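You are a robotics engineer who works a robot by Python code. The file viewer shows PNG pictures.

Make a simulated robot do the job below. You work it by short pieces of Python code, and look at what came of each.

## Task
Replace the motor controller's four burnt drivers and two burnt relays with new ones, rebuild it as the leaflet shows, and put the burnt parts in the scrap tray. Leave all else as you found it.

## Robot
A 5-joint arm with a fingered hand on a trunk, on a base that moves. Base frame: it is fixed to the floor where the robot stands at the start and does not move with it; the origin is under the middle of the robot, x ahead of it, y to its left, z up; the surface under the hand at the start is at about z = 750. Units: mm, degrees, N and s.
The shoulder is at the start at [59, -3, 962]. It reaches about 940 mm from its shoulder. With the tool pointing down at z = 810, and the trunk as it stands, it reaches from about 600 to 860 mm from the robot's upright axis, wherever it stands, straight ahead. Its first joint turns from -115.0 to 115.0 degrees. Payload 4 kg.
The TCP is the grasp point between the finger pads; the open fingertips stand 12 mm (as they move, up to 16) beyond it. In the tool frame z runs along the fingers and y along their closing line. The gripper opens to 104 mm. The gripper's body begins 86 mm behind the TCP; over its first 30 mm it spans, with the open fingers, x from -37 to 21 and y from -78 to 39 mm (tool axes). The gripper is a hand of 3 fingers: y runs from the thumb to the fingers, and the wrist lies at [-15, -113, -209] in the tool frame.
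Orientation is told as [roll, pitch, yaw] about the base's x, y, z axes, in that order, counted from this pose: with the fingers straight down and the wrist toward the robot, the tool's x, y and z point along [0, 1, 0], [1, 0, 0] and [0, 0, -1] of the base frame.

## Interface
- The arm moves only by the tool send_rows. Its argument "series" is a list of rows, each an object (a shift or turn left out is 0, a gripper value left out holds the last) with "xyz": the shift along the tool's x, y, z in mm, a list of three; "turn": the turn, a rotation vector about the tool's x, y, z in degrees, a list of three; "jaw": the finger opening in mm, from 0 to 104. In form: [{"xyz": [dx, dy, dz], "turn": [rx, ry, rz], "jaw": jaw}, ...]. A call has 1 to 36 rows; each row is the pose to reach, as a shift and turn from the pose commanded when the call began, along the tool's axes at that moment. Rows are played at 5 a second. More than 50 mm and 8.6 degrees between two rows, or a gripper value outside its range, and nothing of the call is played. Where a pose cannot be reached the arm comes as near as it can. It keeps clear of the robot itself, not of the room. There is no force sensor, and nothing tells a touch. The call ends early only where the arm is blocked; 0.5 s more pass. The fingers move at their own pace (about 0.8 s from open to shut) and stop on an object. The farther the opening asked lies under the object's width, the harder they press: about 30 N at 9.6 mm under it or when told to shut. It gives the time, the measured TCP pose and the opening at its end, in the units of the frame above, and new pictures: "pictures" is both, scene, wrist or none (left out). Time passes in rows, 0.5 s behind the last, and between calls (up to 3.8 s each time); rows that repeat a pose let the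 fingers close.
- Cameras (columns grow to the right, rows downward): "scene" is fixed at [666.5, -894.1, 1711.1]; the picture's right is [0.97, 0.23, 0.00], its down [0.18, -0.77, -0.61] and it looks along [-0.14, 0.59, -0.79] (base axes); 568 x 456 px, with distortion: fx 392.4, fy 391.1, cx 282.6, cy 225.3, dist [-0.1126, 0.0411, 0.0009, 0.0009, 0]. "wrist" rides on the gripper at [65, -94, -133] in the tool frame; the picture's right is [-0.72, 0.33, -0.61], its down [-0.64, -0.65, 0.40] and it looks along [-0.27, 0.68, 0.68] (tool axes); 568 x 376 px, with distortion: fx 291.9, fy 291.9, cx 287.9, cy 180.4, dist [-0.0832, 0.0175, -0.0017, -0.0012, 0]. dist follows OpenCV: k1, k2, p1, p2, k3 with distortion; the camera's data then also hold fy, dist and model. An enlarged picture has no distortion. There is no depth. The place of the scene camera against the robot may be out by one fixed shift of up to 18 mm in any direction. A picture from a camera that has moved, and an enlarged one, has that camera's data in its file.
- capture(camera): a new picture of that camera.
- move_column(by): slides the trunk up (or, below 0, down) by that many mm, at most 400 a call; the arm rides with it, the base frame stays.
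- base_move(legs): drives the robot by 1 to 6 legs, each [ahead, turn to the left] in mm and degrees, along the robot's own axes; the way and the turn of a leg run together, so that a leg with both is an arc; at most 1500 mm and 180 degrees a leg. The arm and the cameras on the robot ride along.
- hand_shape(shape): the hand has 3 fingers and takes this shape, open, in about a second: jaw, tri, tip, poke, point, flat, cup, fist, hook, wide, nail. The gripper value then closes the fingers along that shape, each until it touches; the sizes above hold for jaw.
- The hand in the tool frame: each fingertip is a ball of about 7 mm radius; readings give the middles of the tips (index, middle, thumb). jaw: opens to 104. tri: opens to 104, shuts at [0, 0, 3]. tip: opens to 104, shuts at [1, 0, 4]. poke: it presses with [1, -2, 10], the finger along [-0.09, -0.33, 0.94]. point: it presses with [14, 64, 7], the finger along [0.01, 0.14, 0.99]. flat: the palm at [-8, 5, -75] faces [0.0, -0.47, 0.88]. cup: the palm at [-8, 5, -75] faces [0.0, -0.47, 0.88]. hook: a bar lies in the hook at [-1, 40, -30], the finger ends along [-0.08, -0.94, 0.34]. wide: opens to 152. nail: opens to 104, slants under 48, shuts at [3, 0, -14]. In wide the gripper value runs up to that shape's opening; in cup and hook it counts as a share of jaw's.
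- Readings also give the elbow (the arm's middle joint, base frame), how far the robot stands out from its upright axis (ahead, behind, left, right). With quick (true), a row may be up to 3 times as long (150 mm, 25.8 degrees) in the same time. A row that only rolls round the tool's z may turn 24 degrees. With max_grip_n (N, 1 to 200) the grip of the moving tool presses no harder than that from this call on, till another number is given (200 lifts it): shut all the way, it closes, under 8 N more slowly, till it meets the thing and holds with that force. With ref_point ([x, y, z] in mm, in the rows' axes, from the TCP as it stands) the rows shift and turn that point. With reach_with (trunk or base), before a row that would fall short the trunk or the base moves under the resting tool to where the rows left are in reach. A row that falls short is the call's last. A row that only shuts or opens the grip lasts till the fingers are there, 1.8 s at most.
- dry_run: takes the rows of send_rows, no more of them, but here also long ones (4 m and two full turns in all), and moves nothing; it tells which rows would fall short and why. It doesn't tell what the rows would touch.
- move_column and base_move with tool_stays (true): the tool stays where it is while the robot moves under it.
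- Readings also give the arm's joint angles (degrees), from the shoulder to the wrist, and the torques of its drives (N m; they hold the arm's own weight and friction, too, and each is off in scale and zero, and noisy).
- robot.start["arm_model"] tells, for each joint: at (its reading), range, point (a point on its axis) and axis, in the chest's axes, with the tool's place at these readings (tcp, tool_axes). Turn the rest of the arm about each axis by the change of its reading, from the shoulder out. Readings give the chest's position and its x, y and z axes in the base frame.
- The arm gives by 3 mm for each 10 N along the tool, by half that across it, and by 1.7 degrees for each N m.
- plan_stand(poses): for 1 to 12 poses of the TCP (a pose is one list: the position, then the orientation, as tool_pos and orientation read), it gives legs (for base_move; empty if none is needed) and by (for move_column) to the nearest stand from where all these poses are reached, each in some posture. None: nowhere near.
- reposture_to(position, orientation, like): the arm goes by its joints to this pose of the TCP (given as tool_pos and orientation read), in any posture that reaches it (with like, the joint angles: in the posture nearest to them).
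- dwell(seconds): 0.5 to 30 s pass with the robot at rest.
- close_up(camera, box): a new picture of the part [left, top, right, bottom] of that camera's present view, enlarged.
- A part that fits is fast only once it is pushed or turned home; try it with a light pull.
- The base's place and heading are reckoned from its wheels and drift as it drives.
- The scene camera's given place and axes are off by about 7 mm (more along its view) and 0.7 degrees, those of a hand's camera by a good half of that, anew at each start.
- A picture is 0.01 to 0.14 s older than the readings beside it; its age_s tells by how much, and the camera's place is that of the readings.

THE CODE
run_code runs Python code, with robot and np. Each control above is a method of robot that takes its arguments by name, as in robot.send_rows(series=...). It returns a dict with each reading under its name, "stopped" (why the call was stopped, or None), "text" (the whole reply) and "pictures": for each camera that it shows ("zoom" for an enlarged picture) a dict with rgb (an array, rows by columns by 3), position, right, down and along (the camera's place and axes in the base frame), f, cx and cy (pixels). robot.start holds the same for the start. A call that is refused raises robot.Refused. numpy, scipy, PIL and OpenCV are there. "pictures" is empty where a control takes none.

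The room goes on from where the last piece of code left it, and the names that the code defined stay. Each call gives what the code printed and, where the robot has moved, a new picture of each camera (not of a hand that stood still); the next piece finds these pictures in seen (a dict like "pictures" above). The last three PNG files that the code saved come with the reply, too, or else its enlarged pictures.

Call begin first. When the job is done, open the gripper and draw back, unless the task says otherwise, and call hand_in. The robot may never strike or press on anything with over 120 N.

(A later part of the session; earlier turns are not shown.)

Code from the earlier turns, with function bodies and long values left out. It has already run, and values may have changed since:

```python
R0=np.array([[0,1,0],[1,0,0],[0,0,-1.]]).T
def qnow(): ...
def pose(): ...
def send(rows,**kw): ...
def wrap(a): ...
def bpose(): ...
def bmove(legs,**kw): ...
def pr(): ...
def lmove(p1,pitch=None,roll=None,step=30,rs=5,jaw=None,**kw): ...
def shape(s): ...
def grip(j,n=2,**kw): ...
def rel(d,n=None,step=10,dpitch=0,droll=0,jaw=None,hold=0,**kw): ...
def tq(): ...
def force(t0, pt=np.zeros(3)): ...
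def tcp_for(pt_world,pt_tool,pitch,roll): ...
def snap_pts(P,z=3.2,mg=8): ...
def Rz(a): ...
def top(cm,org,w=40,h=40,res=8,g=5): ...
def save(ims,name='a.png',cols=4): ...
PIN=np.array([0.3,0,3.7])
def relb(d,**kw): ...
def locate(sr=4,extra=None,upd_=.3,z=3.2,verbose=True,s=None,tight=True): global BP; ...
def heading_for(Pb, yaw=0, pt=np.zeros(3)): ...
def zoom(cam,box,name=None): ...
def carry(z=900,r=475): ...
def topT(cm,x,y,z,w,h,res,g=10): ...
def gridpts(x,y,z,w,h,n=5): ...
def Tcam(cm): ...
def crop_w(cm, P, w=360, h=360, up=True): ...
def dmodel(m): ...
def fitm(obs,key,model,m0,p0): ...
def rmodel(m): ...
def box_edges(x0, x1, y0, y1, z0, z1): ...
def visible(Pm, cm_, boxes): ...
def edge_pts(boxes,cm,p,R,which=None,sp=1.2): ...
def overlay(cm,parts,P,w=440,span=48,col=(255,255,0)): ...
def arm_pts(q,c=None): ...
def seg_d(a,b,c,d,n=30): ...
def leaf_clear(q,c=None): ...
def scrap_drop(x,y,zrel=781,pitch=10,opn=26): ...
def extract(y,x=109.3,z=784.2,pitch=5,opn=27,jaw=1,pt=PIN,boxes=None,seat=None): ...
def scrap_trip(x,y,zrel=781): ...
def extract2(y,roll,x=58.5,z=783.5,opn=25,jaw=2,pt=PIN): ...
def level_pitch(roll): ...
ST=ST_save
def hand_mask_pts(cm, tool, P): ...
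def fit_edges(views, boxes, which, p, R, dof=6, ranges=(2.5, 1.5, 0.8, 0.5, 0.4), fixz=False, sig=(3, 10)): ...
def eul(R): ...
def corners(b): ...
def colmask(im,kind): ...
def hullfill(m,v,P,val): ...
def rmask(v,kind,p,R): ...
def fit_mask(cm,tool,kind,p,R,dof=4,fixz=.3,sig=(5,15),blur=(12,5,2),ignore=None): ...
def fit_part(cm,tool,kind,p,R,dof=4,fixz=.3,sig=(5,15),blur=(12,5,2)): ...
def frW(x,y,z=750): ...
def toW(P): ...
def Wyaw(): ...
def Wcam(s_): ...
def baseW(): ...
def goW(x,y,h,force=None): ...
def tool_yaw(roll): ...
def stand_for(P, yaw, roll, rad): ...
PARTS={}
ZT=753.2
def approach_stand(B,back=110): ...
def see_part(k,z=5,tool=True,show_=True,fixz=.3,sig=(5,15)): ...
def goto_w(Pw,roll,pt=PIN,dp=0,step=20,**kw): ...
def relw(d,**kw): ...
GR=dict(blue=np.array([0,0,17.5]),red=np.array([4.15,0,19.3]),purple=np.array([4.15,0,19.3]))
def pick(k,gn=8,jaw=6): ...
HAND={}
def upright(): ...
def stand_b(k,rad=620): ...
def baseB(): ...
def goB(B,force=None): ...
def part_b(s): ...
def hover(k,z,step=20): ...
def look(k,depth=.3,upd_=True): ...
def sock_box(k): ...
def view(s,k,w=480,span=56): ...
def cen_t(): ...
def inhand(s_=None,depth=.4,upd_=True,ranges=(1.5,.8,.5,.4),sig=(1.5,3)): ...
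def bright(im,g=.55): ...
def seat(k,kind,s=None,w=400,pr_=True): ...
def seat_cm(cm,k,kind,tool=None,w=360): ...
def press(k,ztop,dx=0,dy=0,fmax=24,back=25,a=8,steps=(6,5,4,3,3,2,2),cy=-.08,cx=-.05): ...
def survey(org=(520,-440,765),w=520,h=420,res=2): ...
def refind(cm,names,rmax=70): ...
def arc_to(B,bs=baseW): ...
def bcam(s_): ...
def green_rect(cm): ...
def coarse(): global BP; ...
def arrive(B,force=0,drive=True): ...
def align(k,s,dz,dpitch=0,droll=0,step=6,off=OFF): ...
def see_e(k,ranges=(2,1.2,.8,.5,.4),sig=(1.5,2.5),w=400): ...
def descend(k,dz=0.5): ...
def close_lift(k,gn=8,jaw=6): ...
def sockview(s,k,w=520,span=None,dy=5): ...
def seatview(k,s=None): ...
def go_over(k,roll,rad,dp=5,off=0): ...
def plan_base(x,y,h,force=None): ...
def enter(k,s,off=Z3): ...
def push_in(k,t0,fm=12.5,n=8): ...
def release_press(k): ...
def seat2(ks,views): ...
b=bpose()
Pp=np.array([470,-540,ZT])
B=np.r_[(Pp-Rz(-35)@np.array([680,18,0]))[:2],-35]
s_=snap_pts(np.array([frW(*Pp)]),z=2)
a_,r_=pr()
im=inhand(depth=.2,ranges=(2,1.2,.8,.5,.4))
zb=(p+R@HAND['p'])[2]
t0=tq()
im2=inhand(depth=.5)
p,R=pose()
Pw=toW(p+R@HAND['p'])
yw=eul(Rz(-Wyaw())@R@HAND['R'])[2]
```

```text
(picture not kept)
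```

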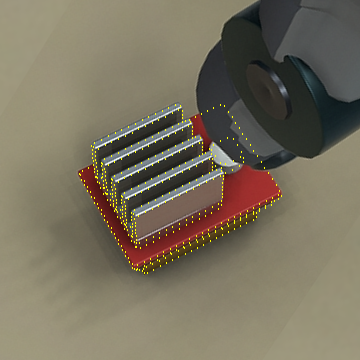

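```python
def prestand(k,roll,rad,back=120,r=730,force=0):
    B=stand_for(PARTS[k][1],PARTS[k][2],roll,rad);h=np.radians(B[2]);print(B)
    goW(B[0]-back*np.cos(h),B[1]-back*np.sin(h),B[2],force=force)
    b=bpose();lmove(np.r_[b[:2],0]+Rz(b[2]-3)@np.array([r,0,900]),0,0)
    cm,im=survey(org=(500,-400,765),w=620,h=460,res=1.2);save([im],'b.png');refind(cm,list(PARTS))
rel([0,0,50],step=20);b=bpose();lmove(np.r_[b[:2],0]+Rz(b[2]-5)@np.array([480,0,950]),0,0)
prestand('redB',-12,690)
yo=go_over('redB',-12,690)
if abs(yo)<2.5: v=descend('redB',dz=.2)
```

```text
[ -74.7 -966.9   38. ]
base W [ -174.1 -1048.3    33.6]
{'redB': [18.0, -14.0]}
redB [487.21, -547.79, 753.24] 46.79 (0.85, (657, 0.93), [-0.26, -0.13, 0.04])
redB [487.22, -547.79, 753.24] 46.79 (0.86, (662, 0.93), [-0.26, -0.13, 0.04])
[ -57.8 -971.    37.2]
base [ -55.7 -969.3   37.4] wanted [ -57.8 -971.    37.2]
redB [487.37, -547.39, 753.2] 46.93 (0.84, (557, 0.9), [-0.52, -0.04, -0.0])
yaw off 0.13999999999998636 33.6 [-6.4, 5.1, 28.2] [ -0.1  50.8  90.3   6.6 -11.8]
redB [487.37, -547.43, 753.2] 46.99 (554, 0.89) e [2.21, -0.7, -49.39] yaw off 0.1
  F [ 0.  -0.8  0.8]
redB [488.25, -547.26, 753.19] 46.81 (500, 0.77) e [-1.46, 0.43, -17.79] yaw off 0.1
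  F [ 0.3  0.6 -1. ]
redB [487.48, -547.99, 753.17] 46.66 (416, 0.74) e [0.03, -0.06, 0.35] yaw off 0.2
at 1601 s; pictures: scene, wrist, b.png, t.png, a.png
```

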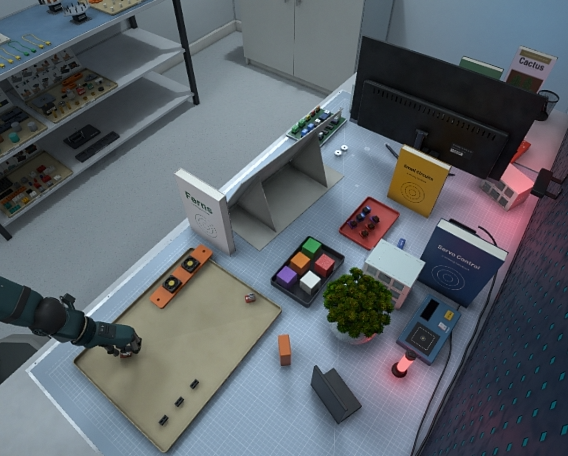

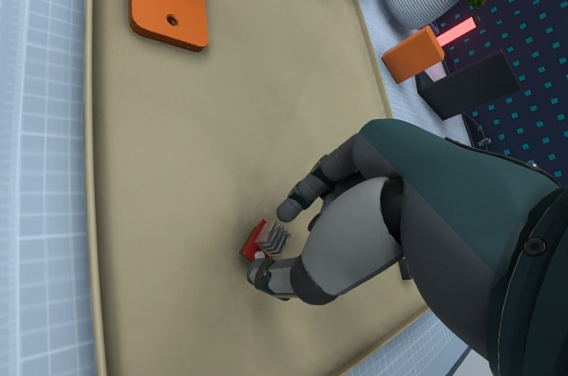

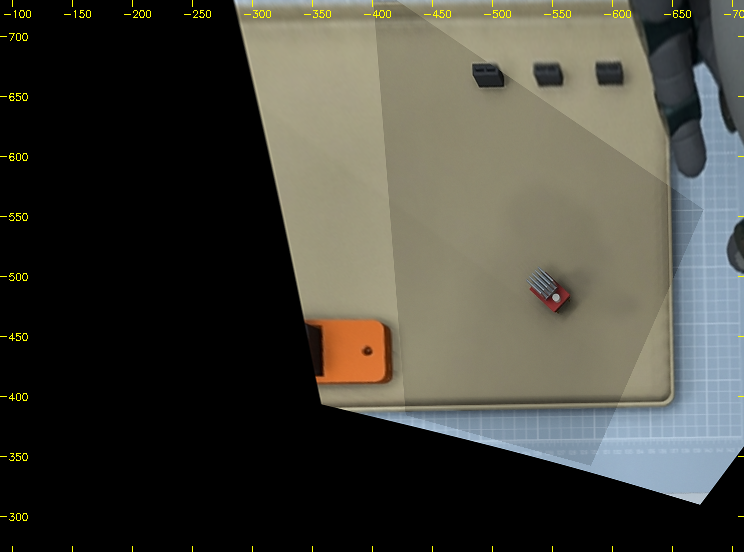

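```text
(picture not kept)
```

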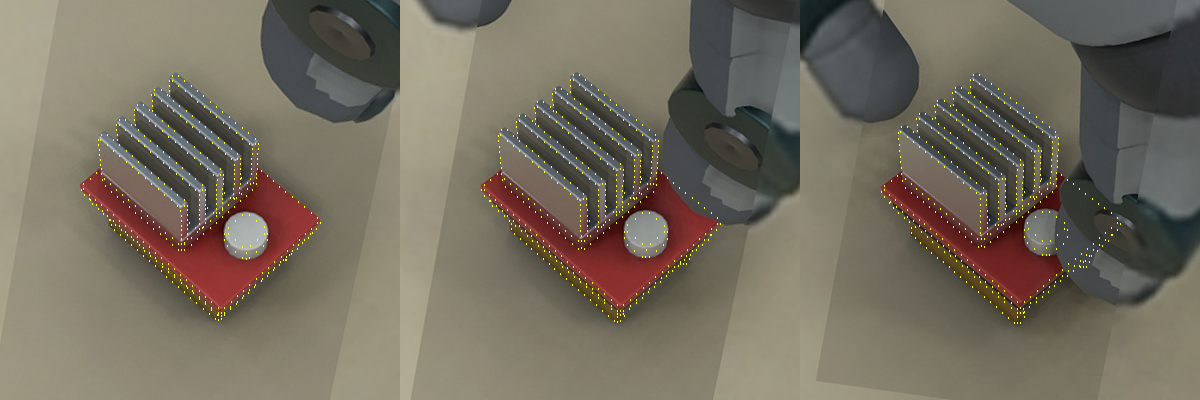

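```python
rel([0,0,.6]);close_lift('redB')
```

```text
w 14.1 [-0.1, 12.6, 3.5] [0.8, -14.5, 2.8] [ 0.5  0.5 -0.9]
redB [487.12, -547.29, 753.19] 47.86 (283, 0.64) e [0.21, -0.08, -0.92] yaw off -0.9
  in hand: shift [0.0, 0.01, -0.08] turn [0.4 0.  0.3] (280, 0.72) w 14.1 cen [0.12, 0.19, 4.72] mid [0.35, -0.95, 3.15]
[  4.6 -12.6  11.4   5.7]
at 1605 s; pictures: scene, wrist, t.png, a.png
```

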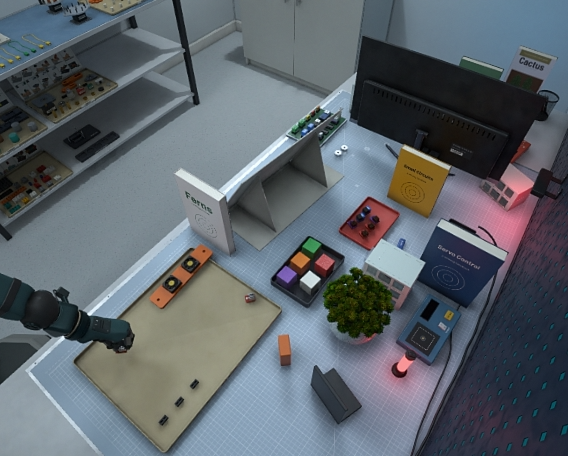

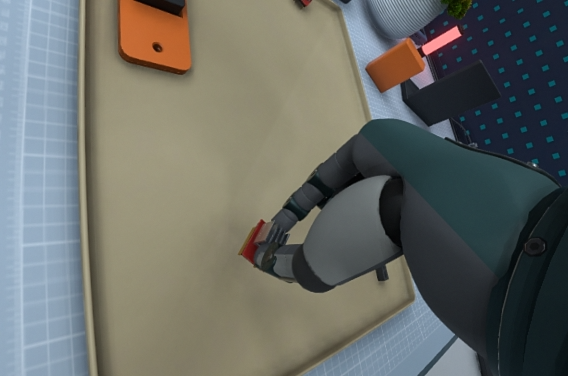

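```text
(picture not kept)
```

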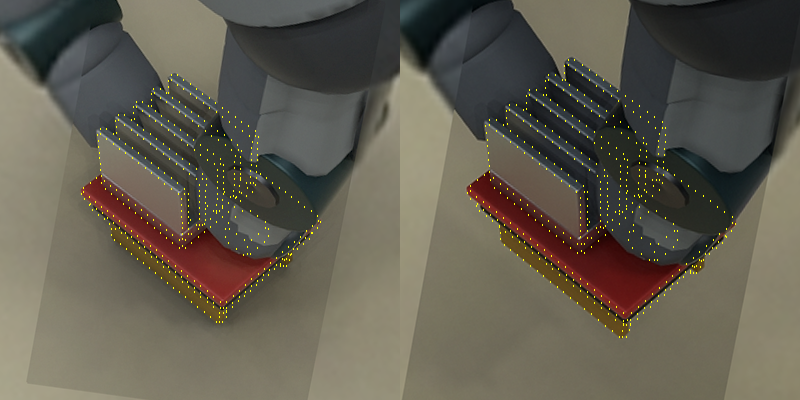

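```python
PARTS.pop('redB');rel([0,0,60],step=15);carry(950);bmove([[-170,0]]);im=inhand(depth=.3);print(np.round(upright(),1),stand_b('J3'))
s=arrive(stand_b('J3')-[20,0,0])
arc_to(stand_b('J3'),baseB);s=locate(sr=8,upd_=1,tight=False)
hover('J3',850);s=locate(upd_=.7);s,im=look('J3',depth=.3);save([im])
```

```text
in hand: shift [-0.32, 0.13, 0.33] turn [-0.   0.5  0.2] (287, 0.67) w 14.0 cen [0.23, -0.0, 4.42] mid [0.2, -0.05, 3.55]
[  4.1 -12.4  11.4   6. ] [-504.1   97.7  -11.4]
base b [-502.8  105.2   -8.7] wanted [-524.1   97.7  -11.4]
coarse [43. 14.] [142. 172.]
loc n=13/13 med 0.22 tool_b [-55.11, 23.24, 900.45] rpy [0.01, 12.11, -13.01] BP_T [525.  523.6] 7.67
base b [-546.   120.3  -11.1]
base [-503.5   96.7  -11.6] wanted [-504.1   97.7  -11.4]
loc n=14/14 med 0.26 tool_b [-14.35, -4.68, 900.62] rpy [-0.0, 11.99, -13.55] BP_T [525.6 524.3] 7.71
loc n=13/13 med 0.27 tool_b [110.2, -19.66, 873.3] rpy [-6.81, 4.98, -1.0] BP_T [525.9 523.7] 7.61
  in hand: shift [0.58, -0.3, 0.25] turn [-0.2  1.1  0.8] (286, 0.72) w 14.4 cen [0.06, 0.92, 4.2] mid [0.55, 0.65, 2.35]
  part-socket [1.28, -1.5, 83.69] rpy [-0.3  1.4  1.3] n 13
at 1633 s; pictures: scene, wrist, t.png, a.png
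```

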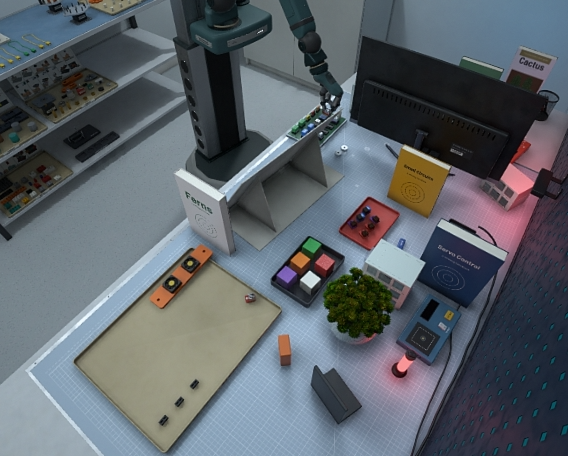

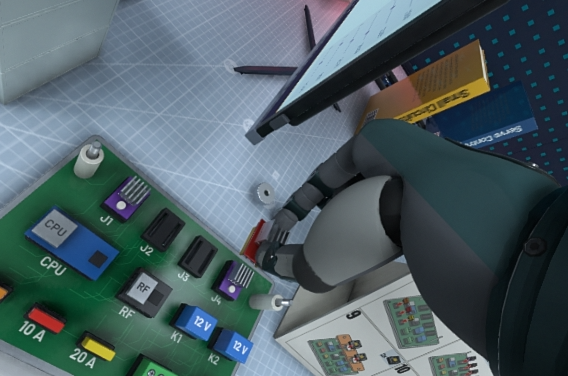

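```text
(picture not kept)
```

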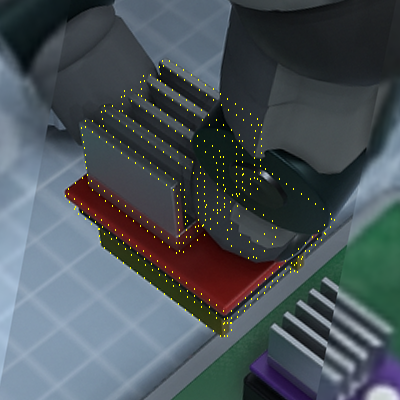

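```python
hover('J3',815);hover('J3',790,step=10);s,im=look('J3',depth=.3);t0=enter('J3',s)
```

```text
in hand: shift [-0.43, 0.3, 0.46] turn [-0.1 -0.2  0.1] (288, 0.74) w 14.1 cen [0.33, 0.37, 3.72] mid [0.55, -0.05, 2.6]
  part-socket [-2.73, 0.56, 24.8] rpy [-0.2 -0.4  0.5] n 12
  in hand: shift [-0.2, 0.18, 0.26] turn [ 0.1  0.1 -0.1] (293, 0.74) w 14.1 cen [0.45, 0.19, 3.46] mid [0.55, -0.05, 2.6]
  part-socket [0.4, 0.24, 11.96] rpy [-0.1 -0.3  0.4] n 11
  in hand: shift [0.1, -0.03, -0.03] turn [-0.  -0.2  0.3] (296, 0.79) w 14.1 cen [0.46, 0.22, 3.48] mid [0.55, -0.05, 2.6]
  part-socket [-0.07, -0.23, 8.79] rpy [-0.2 -0.4  0.7] n 11
[-0.5  0.3 -1.1]
[ 0.7  0.9 -4. ] 793.7 13.1
[ 1.2  1.2 -5.5] 794.3 13.1
[ 2.2  0.9 -8.8] 793.7 13.2
  in hand: shift [1.13, -0.77, -0.41] turn [-1.2 -2.7  0.1] (276, 0.74) w 13.2 cen [0.15, 0.45, 3.73] mid [0.8, -0.55, 3.2]
  part-socket [1.23, -0.56, 4.24] rpy [-1.4 -3.3  0.8] n 11
at 1639 s; pictures: scene, wrist, t.png, a.png
```

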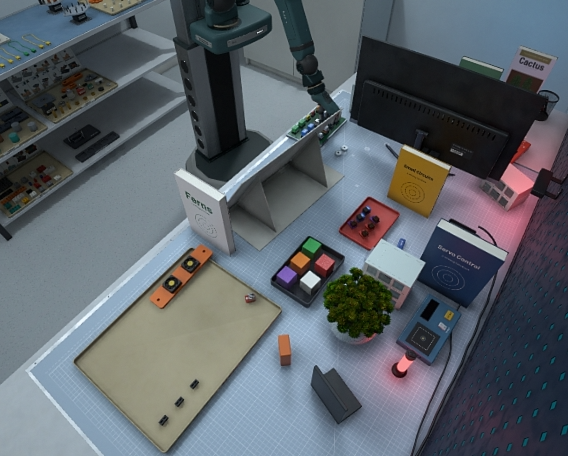

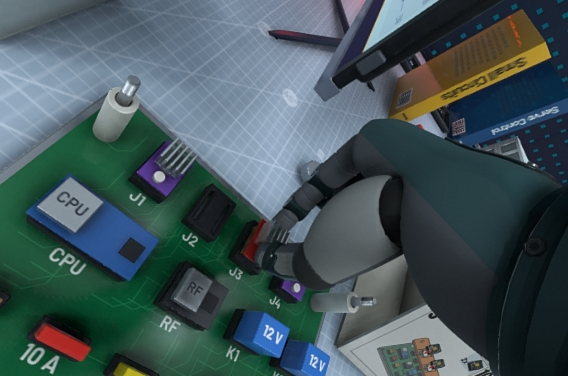

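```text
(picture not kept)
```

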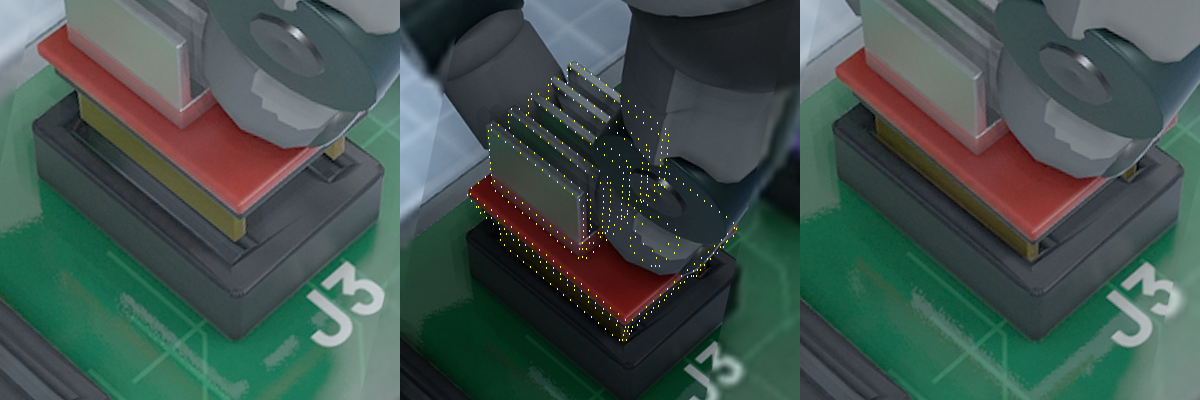

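```python
s=push_in('J3',t0,fm=13.5)
```

```text
[ 0.6  0.9 -8.5] 792.2 13.1
[ 0.8  0.6 -8.6] 789.1 13.1
[  1.3   0.7 -12. ] 788.9 13.1
[  1.3   0.3 -14.2] 788.7 13.6
  in hand: shift [0.1, -0.15, -0.18] turn [ 1.1  1.3 -0.4] (245, 0.78) w 13.6 cen [-0.34, 1.03, 3.99] mid [0.8, -0.55, 3.2]
  part-socket [1.27, -0.84, -0.61] rpy [-0.4 -1.9  0.4] n 11
at 1641 s; pictures: scene, wrist, t.png, a.png
```

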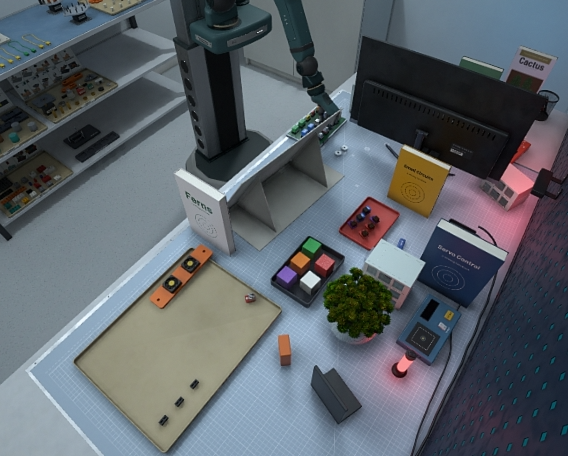

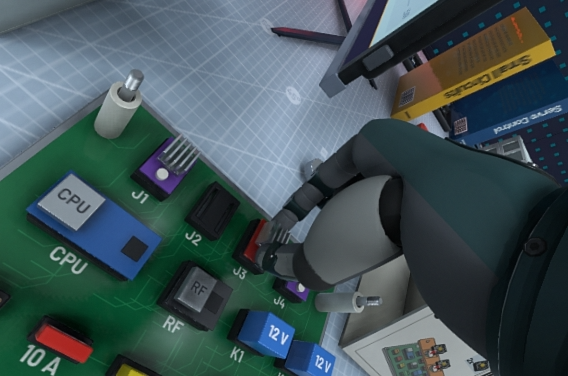

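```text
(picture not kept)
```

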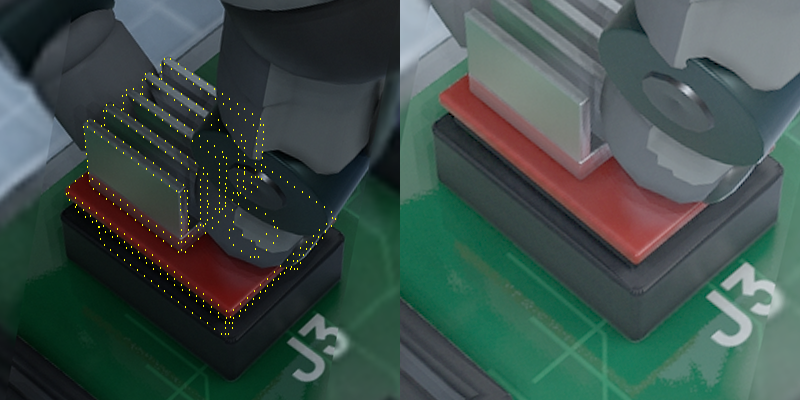

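```python
release_press('J3');relb([-10,0,30]);seat2(['J3','J4'],[[30,-85,860],[70,-20,850]])
```

```text
[ 0.3  1.1 -5.4]
  press 6 [ 0.5  1.6 -4.7] ball [-1.2  1.5 -1.9] [13.0, 62.8, -0.5]
  press 11 [  3.5   2.3 -13.2] ball [ 0.3  0.2 -1.4] [13.0, 62.8, -0.5]
  press 15 [  4.2   2.  -16.4] ball [-1.1  1.  -2.5] [13.2, 62.2, 1.1]
  press 18 [  4.7   2.1 -19.6] ball [-0.7  0.8 -1.4] [13.5, 64.1, -1.5]
  press 21 [  5.1   2.9 -22.4] ball [ 0.5  0.4 -1.3] [14.4, 65.5, -2.0]
  press 23 [  4.1   2.2 -23.5] ball [-0.9  0.7 -4. ] [13.8, 65.5, -0.5]
J3 2 [0.62, -0.13, 0.47] [ 0.1 -0.8  0.3] (1201, 0.85)
J4 2 [0.53, -0.08, 0.44] [ 0.1 -0.9  0.7] (1030, 0.9)
at 1660 s; pictures: scene, wrist, t.png, a.png
```

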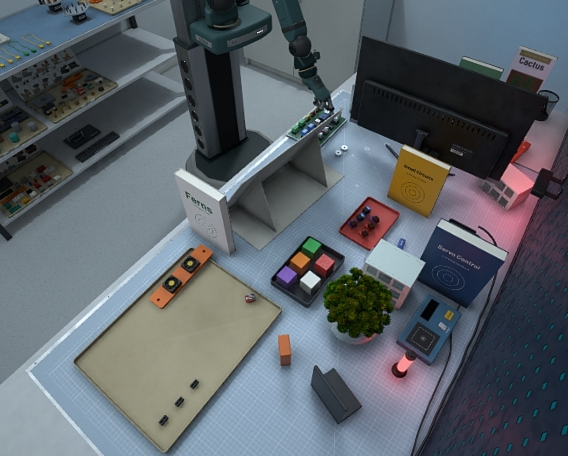

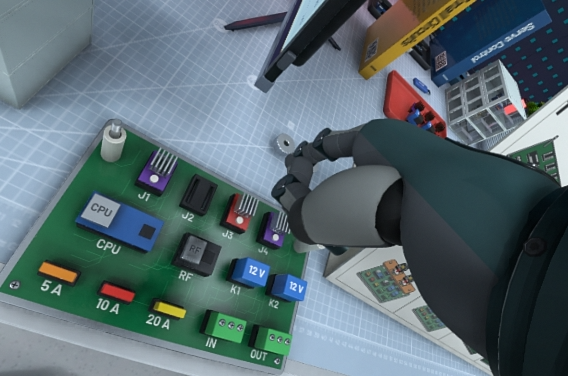

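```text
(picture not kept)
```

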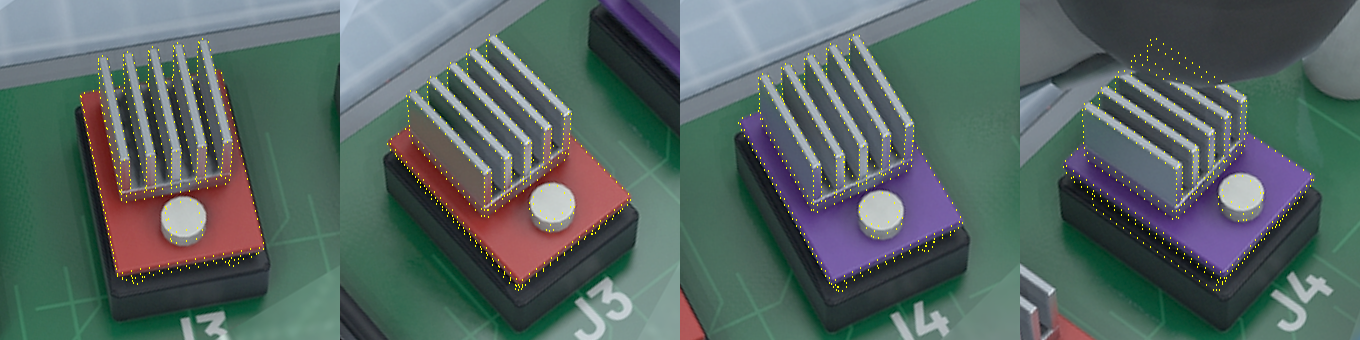

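```python
relb([-60,30,45],step=20);shape('tip');grip(30,1);carry(950)
PARTS['redA']=('red',np.array([632.,-240,ZT]),50.2)
prestand('redA',-20,810,r=760)
v=see_part('redA',show_=False,fixz=.05);p=v['p'];s_=snap_pts(np.array([frW(p[0]+dx,p[1]+dy,760) for dx in (-40,60) for dy in (-20,80)]),z=3)
save([top(Wcam(s_),np.array([p[0]+20,p[1]+30,762]),240,200,3,g=20),v['im']])
```

```text
[ -35.9 -698.3   34.3]
base W [-103.4 -777.6   36.4]
{'redA': [-13.0, 5.0]}
redA [623.67, -233.04, 753.21] 49.87 (0.77, (599, 0.95), [-0.44, 0.02, 0.01])
at 1683 s; pictures: scene, wrist, b.png, t.png, a.png
```

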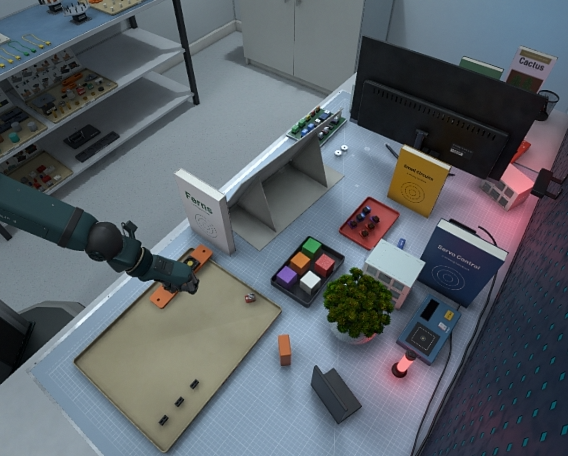

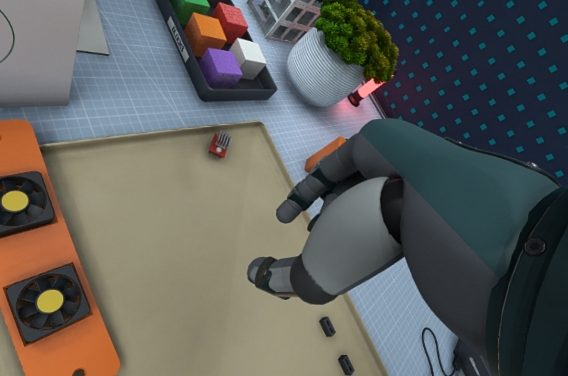

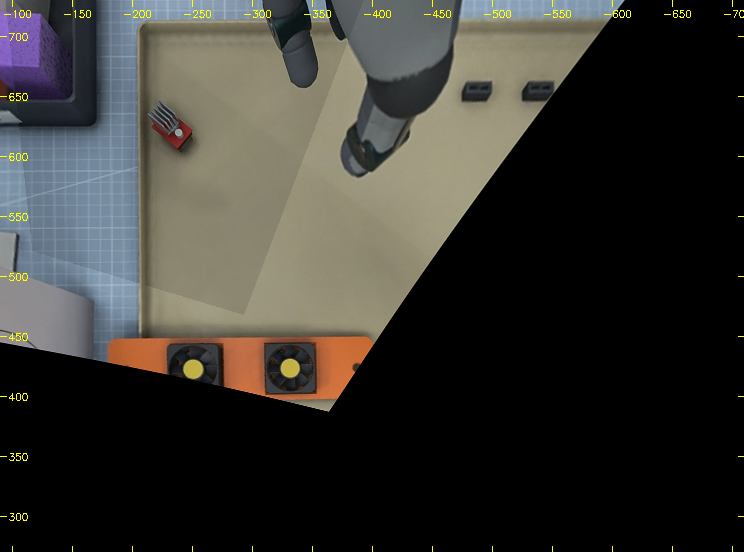

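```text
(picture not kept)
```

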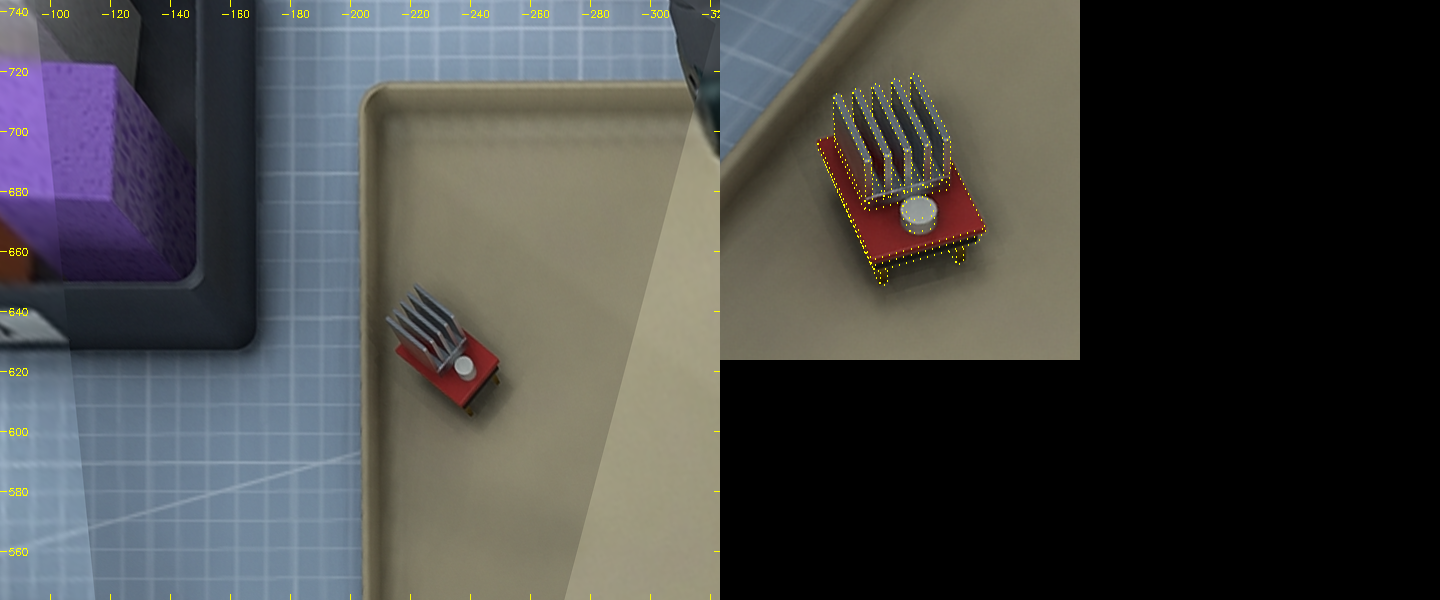

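```python
carry(930);B=stand_for(PARTS['redA'][1],PARTS['redA'][2],-20,815);print(B);arc_to(B)
k='redA';p=np.r_[PARTS[k][1][:2],ZT]+Rz(PARTS[k][2])@GR['red']
goto_w(p+[-40,-70,130],-20,dp=5,jaw=28);goto_w(p+[0,0,55],-20,dp=5)
v=see_part(k,fixz=.05,sig=(6,8));yo=wrap(eul(v['tool'][1]@R0.T)[2]-eul(v['R'])[2]);print('yaw off',yo,ST['gripper_width'],ST['orientation'],qnow())
```

```text
[ -51.  -690.2   34. ]
base [ -52.1 -697.9   33.2] wanted [ -51.  -690.2   34. ]
redA [624.13, -234.3, 753.2] 49.8 (0.74, (541, 0.88), [-0.5, 0.01, 0.0])
yaw off 0.38999999999998636 28.4 [-11.0, 4.6, 33.9] [ -1.4  70.8  48.2  27.2 -19.7]
at 1696 s; pictures: scene, wrist, t.png, a.png
```

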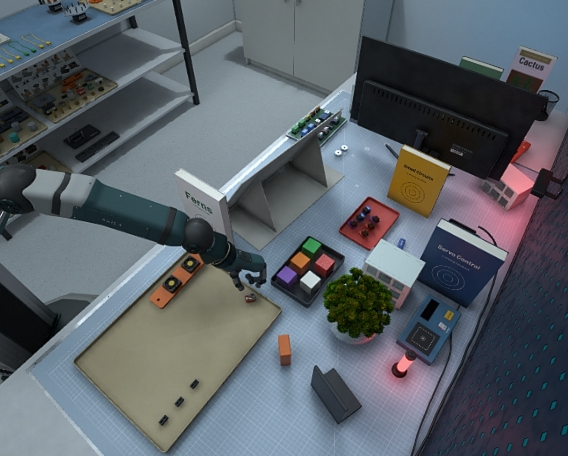

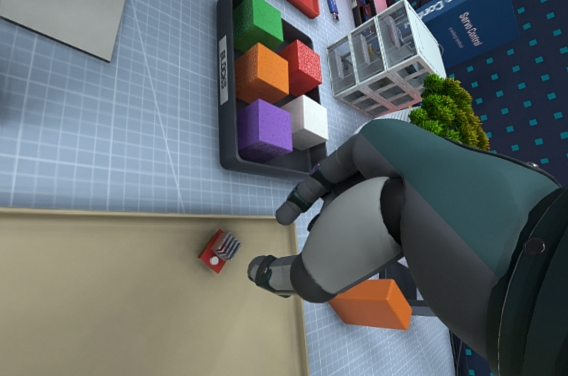

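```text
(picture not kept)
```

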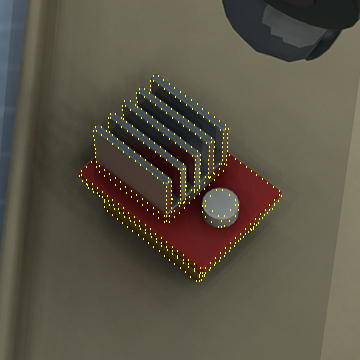

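```python
v=descend('redA',dz=.3)
```

```text
redA [624.17, -234.34, 753.21] 49.85 (544, 0.91) e [1.96, -1.3, -54.48] yaw off 0.3
  F [ 0.2  0.4 -0.2]
redA [622.52, -234.08, 753.18] 49.71 (494, 0.77) e [-0.15, 0.05, -18.0] yaw off 0.5
  F [ 0.  -0.6 -0. ]
redA [624.67, -233.93, 753.18] 49.59 (431, 0.83) e [-0.54, 0.49, -0.21] yaw off 0.5
at 1699 s; pictures: scene, wrist, t.png, a.png
```

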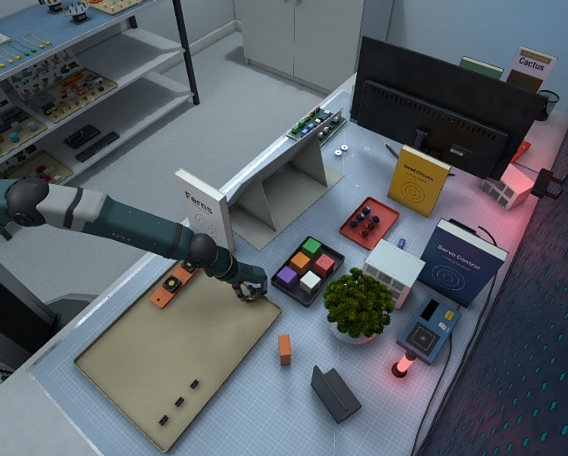

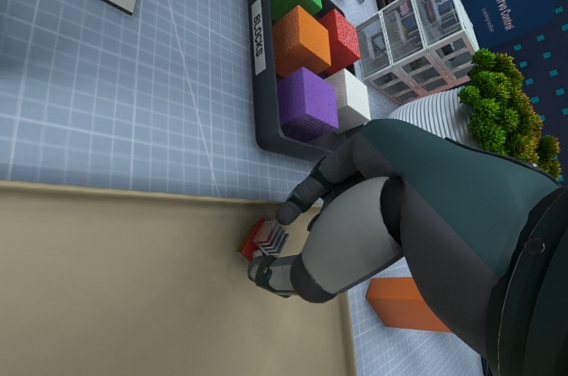

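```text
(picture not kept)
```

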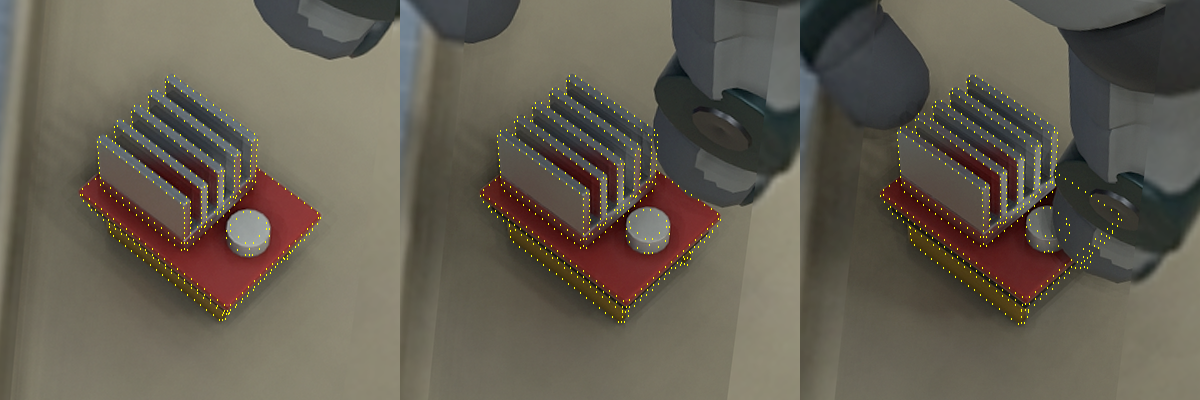

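```python
close_lift('redA')
```

```text
w 12.4 [0.7, 10.6, 4.1] [-0.2, -14.6, 3.3] [-0.  -0.   0.1]
redA [623.68, -234.92, 753.21] 52.03 (316, 0.71) e [-1.73, -0.51, -0.27] yaw off -1.9
  in hand: shift [0.17, 0.44, 0.3] turn [-0.2 -1.1 -1.3] (292, 0.74) w 12.4 cen [1.68, -1.71, 3.47] mid [0.95, -2.3, 3.5]
[  4.1 -20.2  16.7   1.2]
at 1703 s; pictures: scene, wrist, t.png, a.png
```

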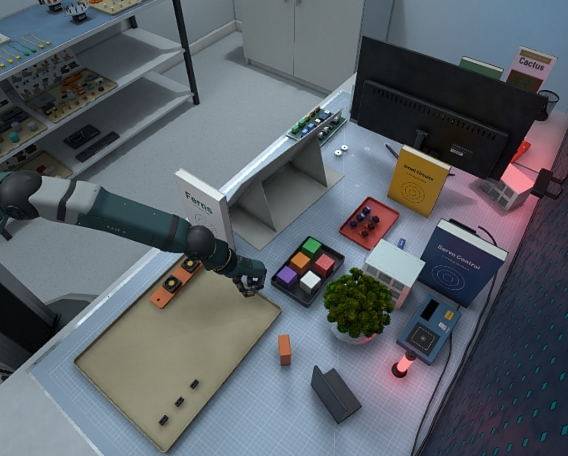

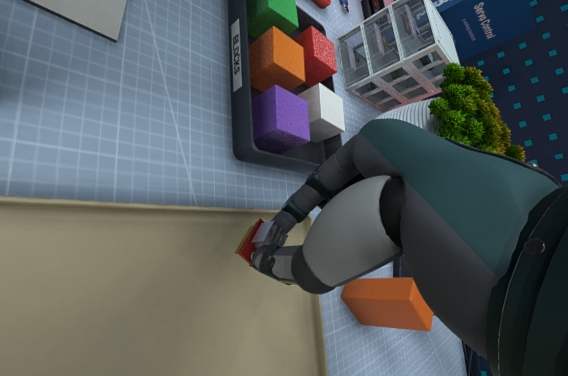

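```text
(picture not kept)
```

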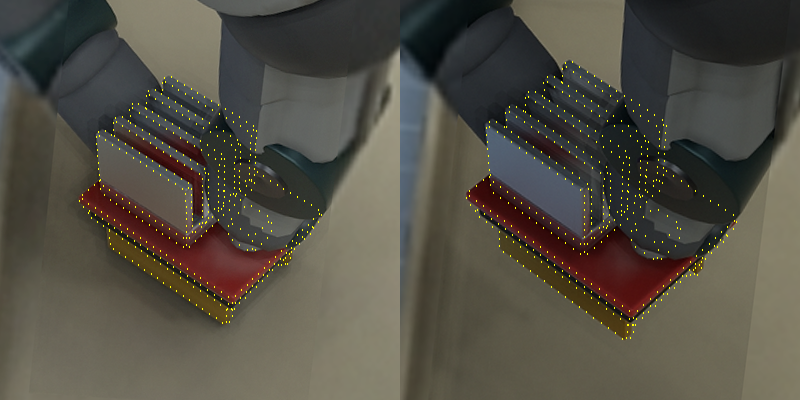

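```python
PARTS.pop('redA');relw([-20,-40,70],step=15);carry(950);bmove([[-190,0]]);im=inhand(depth=.3);print(np.round(upright(),1),stand_b('J2'))
s=arrive(stand_b('J2')-[20,0,0])
arc_to(stand_b('J2'),baseB);s=locate(sr=8,upd_=1,tight=False)
hover('J2',850);s=locate(upd_=.7);s,im=look('J2',depth=.3);save([im])
```

```text
in hand: shift [-0.26, -0.37, 0.18] turn [-0.1  1.9  0.6] (343, 0.71) w 12.0 cen [1.4, -1.33, 3.45] mid [0.1, -2.45, 3.5]
[  2.3 -19.   16.4   1.9] [-490.6  191.9  -16.4]
base b [-483.4  181.4  -16.2] wanted [-510.6  191.9  -16.4]
coarse [39. 13.] [139. 204.]
loc n=12/12 med 0.39 tool_b [-45.82, 34.67, 900.19] rpy [0.07, 11.8, -19.34] BP_T [565.6 538.9] 8.86
base b [-520.9  183.4  -17.4]
base [-491.5  188.7  -17.6] wanted [-490.6  191.9  -16.4]
loc n=11/11 med 0.28 tool_b [-14.4, 46.3, 900.13] rpy [0.08, 11.93, -18.95] BP_T [565.5 533.5] 8.15
loc n=13/13 med 0.51 tool_b [108.37, 18.46, 873.4] rpy [-10.6, 3.7, -1.18] BP_T [565.9 533.5] 8.25
  in hand: shift [0.49, 0.05, 0.22] turn [-0.1  1.2  0.1] (311, 0.72) w 11.5 cen [1.48, -0.46, 3.25] mid [0.55, -1.75, 3.15]
  part-socket [-1.67, 0.22, 84.56] rpy [-0.   1.1  0.1] n 13
at 1733 s; pictures: scene, wrist, t.png, a.png
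```

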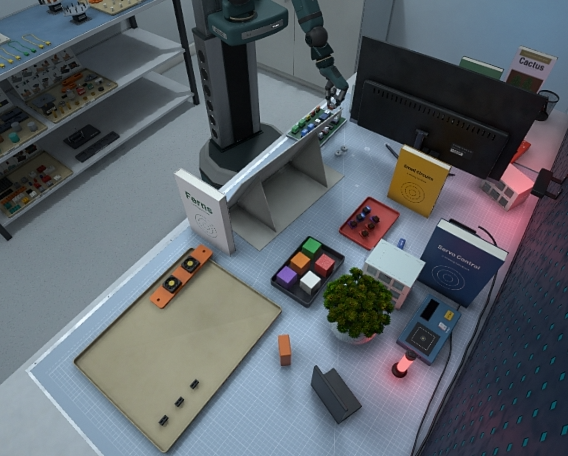

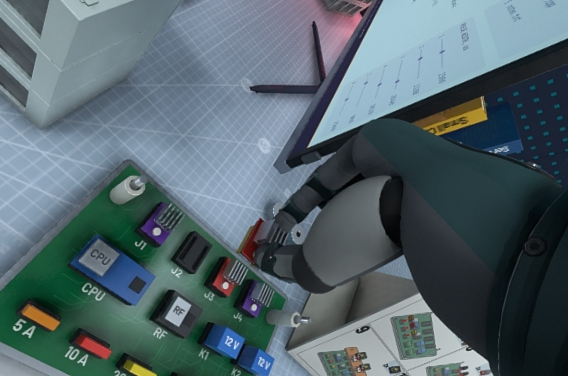

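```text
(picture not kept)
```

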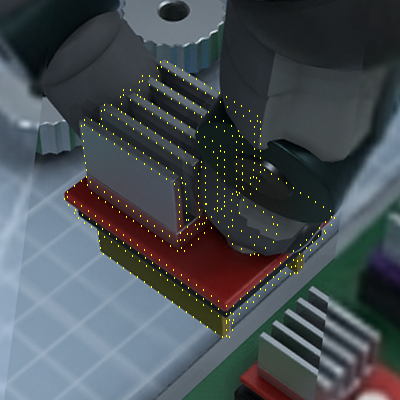

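```python
hover('J2',815);hover('J2',790,step=10);s,im=look('J2',depth=.3);t0=enter('J2',s)
```

```text
in hand: shift [-0.33, 0.23, 0.4] turn [-0.2  0.2 -0. ] (310, 0.73) w 11.5 cen [1.7, -0.74, 2.82] mid [0.55, -1.75, 3.15]
  part-socket [-0.58, 0.58, 24.44] rpy [ 0.  -0.1 -0.9] n 11
  in hand: shift [-0.25, 0.28, 0.27] turn [ 0.2  0.2 -0.2] (316, 0.72) w 11.5 cen [1.85, -0.94, 2.54] mid [0.55, -1.75, 3.15]
  part-socket [-0.35, -0.3, 12.07] rpy [ 0.1  0.1 -1.1] n 10
  in hand: shift [-0.07, 0.05, 0.14] turn [-0.2  0.  -0.2] (312, 0.7) w 11.5 cen [1.93, -1.01, 2.39] mid [0.55, -1.75, 3.15]
  part-socket [0.0, -0.34, 9.07] rpy [-0.1  0.1 -1.3] n 10
[-1.2  0.1 -0.2]
[-0.2  0.2 -1.9] 794.9 11.5
[ 1.8  0.1 -5.7] 794.4 11.5
[ 2.1  0.1 -8.6] 793.9 11.6
  in hand: shift [1.85, -0.82, -0.99] turn [-0.  -3.7  3. ] (297, 0.77) w 11.6 cen [1.41, -0.38, 3.23] mid [-0.25, -1.8, 3.15]
  part-socket [1.91, -1.12, 4.03] rpy [-0.1 -3.7  1.6] n 10
at 1739 s; pictures: scene, wrist, t.png, a.png
```

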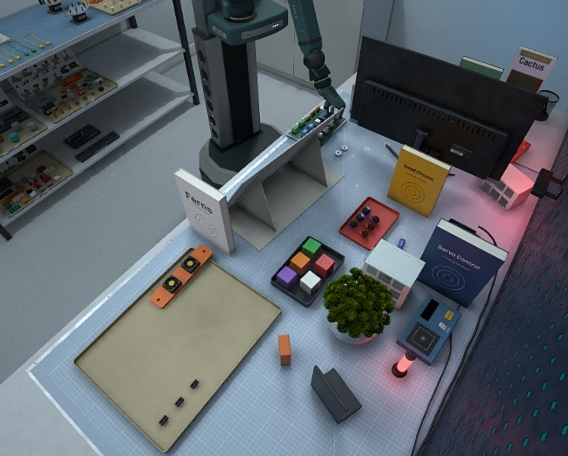

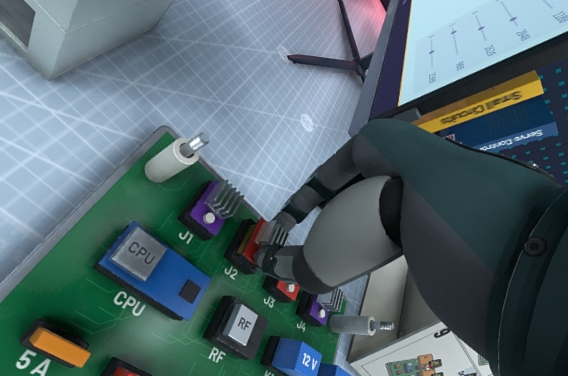

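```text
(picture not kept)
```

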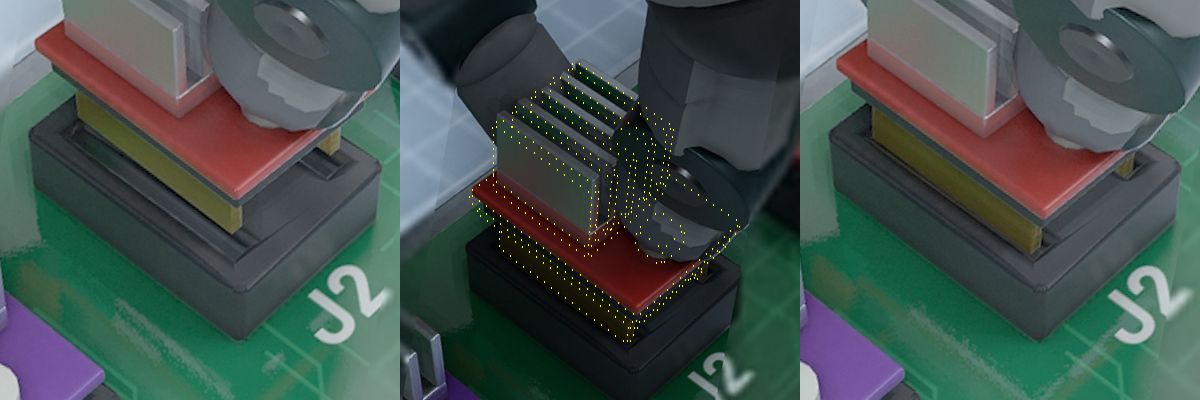

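```python
relb([0,1.5,0]);print(force(t0,PIN));s=push_in('J2',t0,fm=12,n=2)
```

```text
[-0.4  1.5 -5.5]
[-0.6  1.5 -7.7] 792.8 12.0
[ 1.1  0.9 -9.5] 791.2 12.4
  in hand: shift [-0.56, -1.22, 0.43] turn [-1.   2.4 -2.2] (335, 0.81) w 12.4 cen [0.34, -0.07, 3.15] mid [-0.25, -2.0, 3.25]
  part-socket [1.39, -1.23, 2.16] rpy [-1.3 -1.4 -0.1] n 10
at 1741 s; pictures: scene, wrist, t.png, a.png
```

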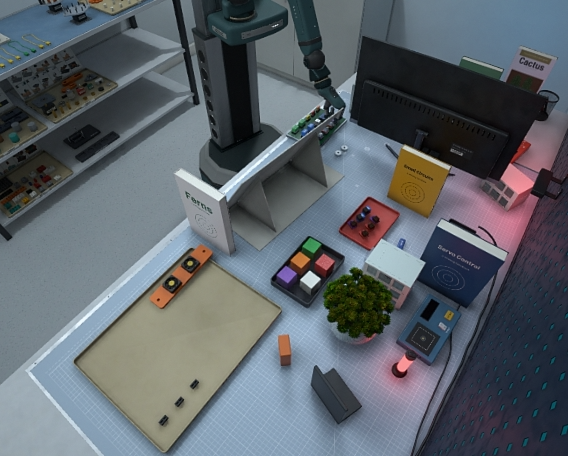

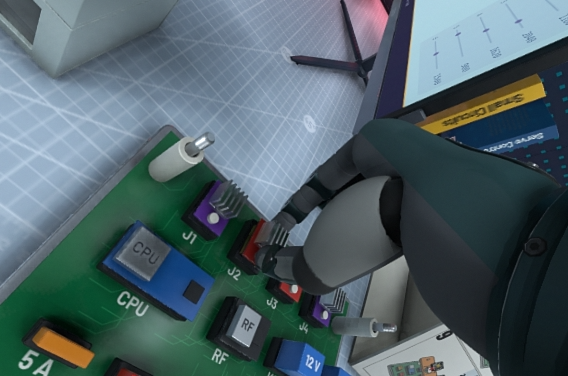

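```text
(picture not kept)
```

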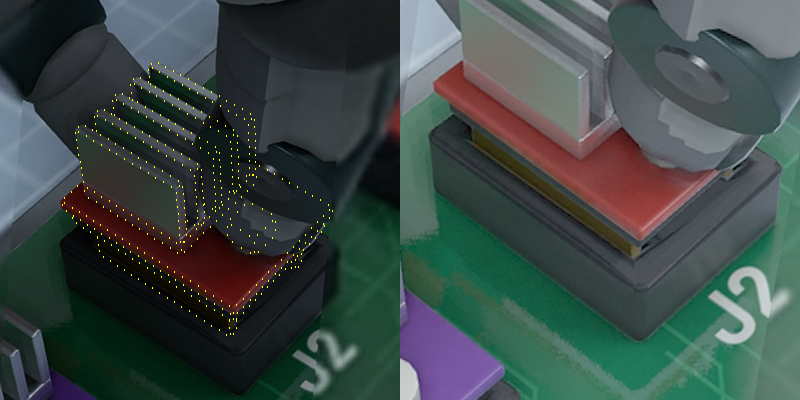

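```python
s=push_in('J2',t0,fm=13.5);assert ST['tool_pos'][2]<790
release_press('J2');relb([-10,0,30]);seat2(['J1','J2','J3','J4'],[[30,-80,860],[70,-20,850]])
```

```text
[-0.1  2.2 -7.6] 787.5 11.3
[  1.4   4.2 -12.1] 787.4 11.3
[  1.9   0.4 -16.3] 787.6 12.7
  in hand: shift [-0.75, 0.66, 0.28] turn [ 1.1  1.  -0.3] (314, 0.89) w 12.7 cen [0.54, -0.5, 2.94] mid [0.4, -2.7, 3.0]
  part-socket [1.14, -0.84, -0.77] rpy [-0.1 -0.3 -0.5] n 9
[-2.1  1.1 -3.6]
  press 6 [ 2.   1.5 -5.9] ball [-0.7 -0.3 -1.1] [12.6, 61.9, -0.6]
  press 11 [  3.3   1.6 -11.7] ball [-1.5  1.7 -2.7] [12.6, 61.9, -0.6]
  press 15 [  5.8   2.2 -18. ] ball [-3.  -0.7 -2.1] [12.6, 61.9, -0.6]
  press 18 [  7.8   1.3 -22.8] ball [-2.5 -1.  -3.1] [12.1, 62.8, -0.1]
  press 21 [  9.    1.2 -25.9] ball [-1.2  1.5 -2.3] [13.9, 63.5, -1.0]
J1 2 [0.56, 0.09, 0.48] [ 0.3 -0.9 -0. ] (1253, 0.87)
J2 2 [0.6, 0.05, 0.54] [ 0.2 -1.   0.2] (1179, 0.9)
J3 2 [0.32, 0.06, 0.39] [ 0.6 -0.2  0.2] (1161, 0.89)
J4 2 [0.54, -0.27, 0.19] [-0.2 -0.7  0.6] (1074, 0.9)
at 1762 s; pictures: scene, wrist, t.png, a.png
```

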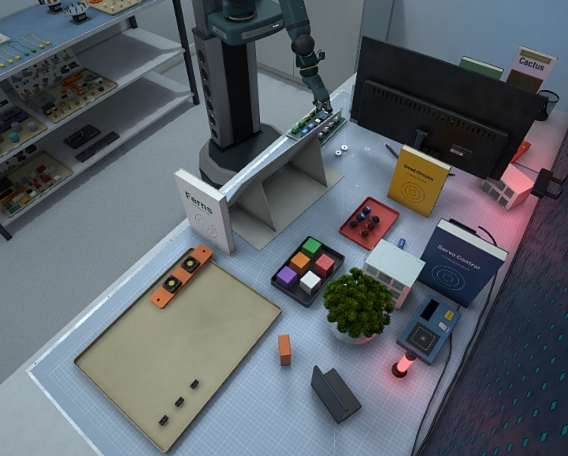

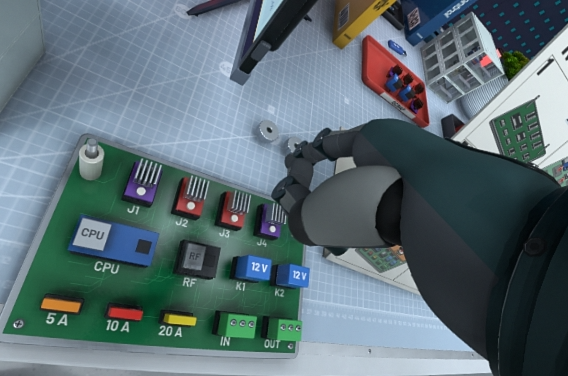

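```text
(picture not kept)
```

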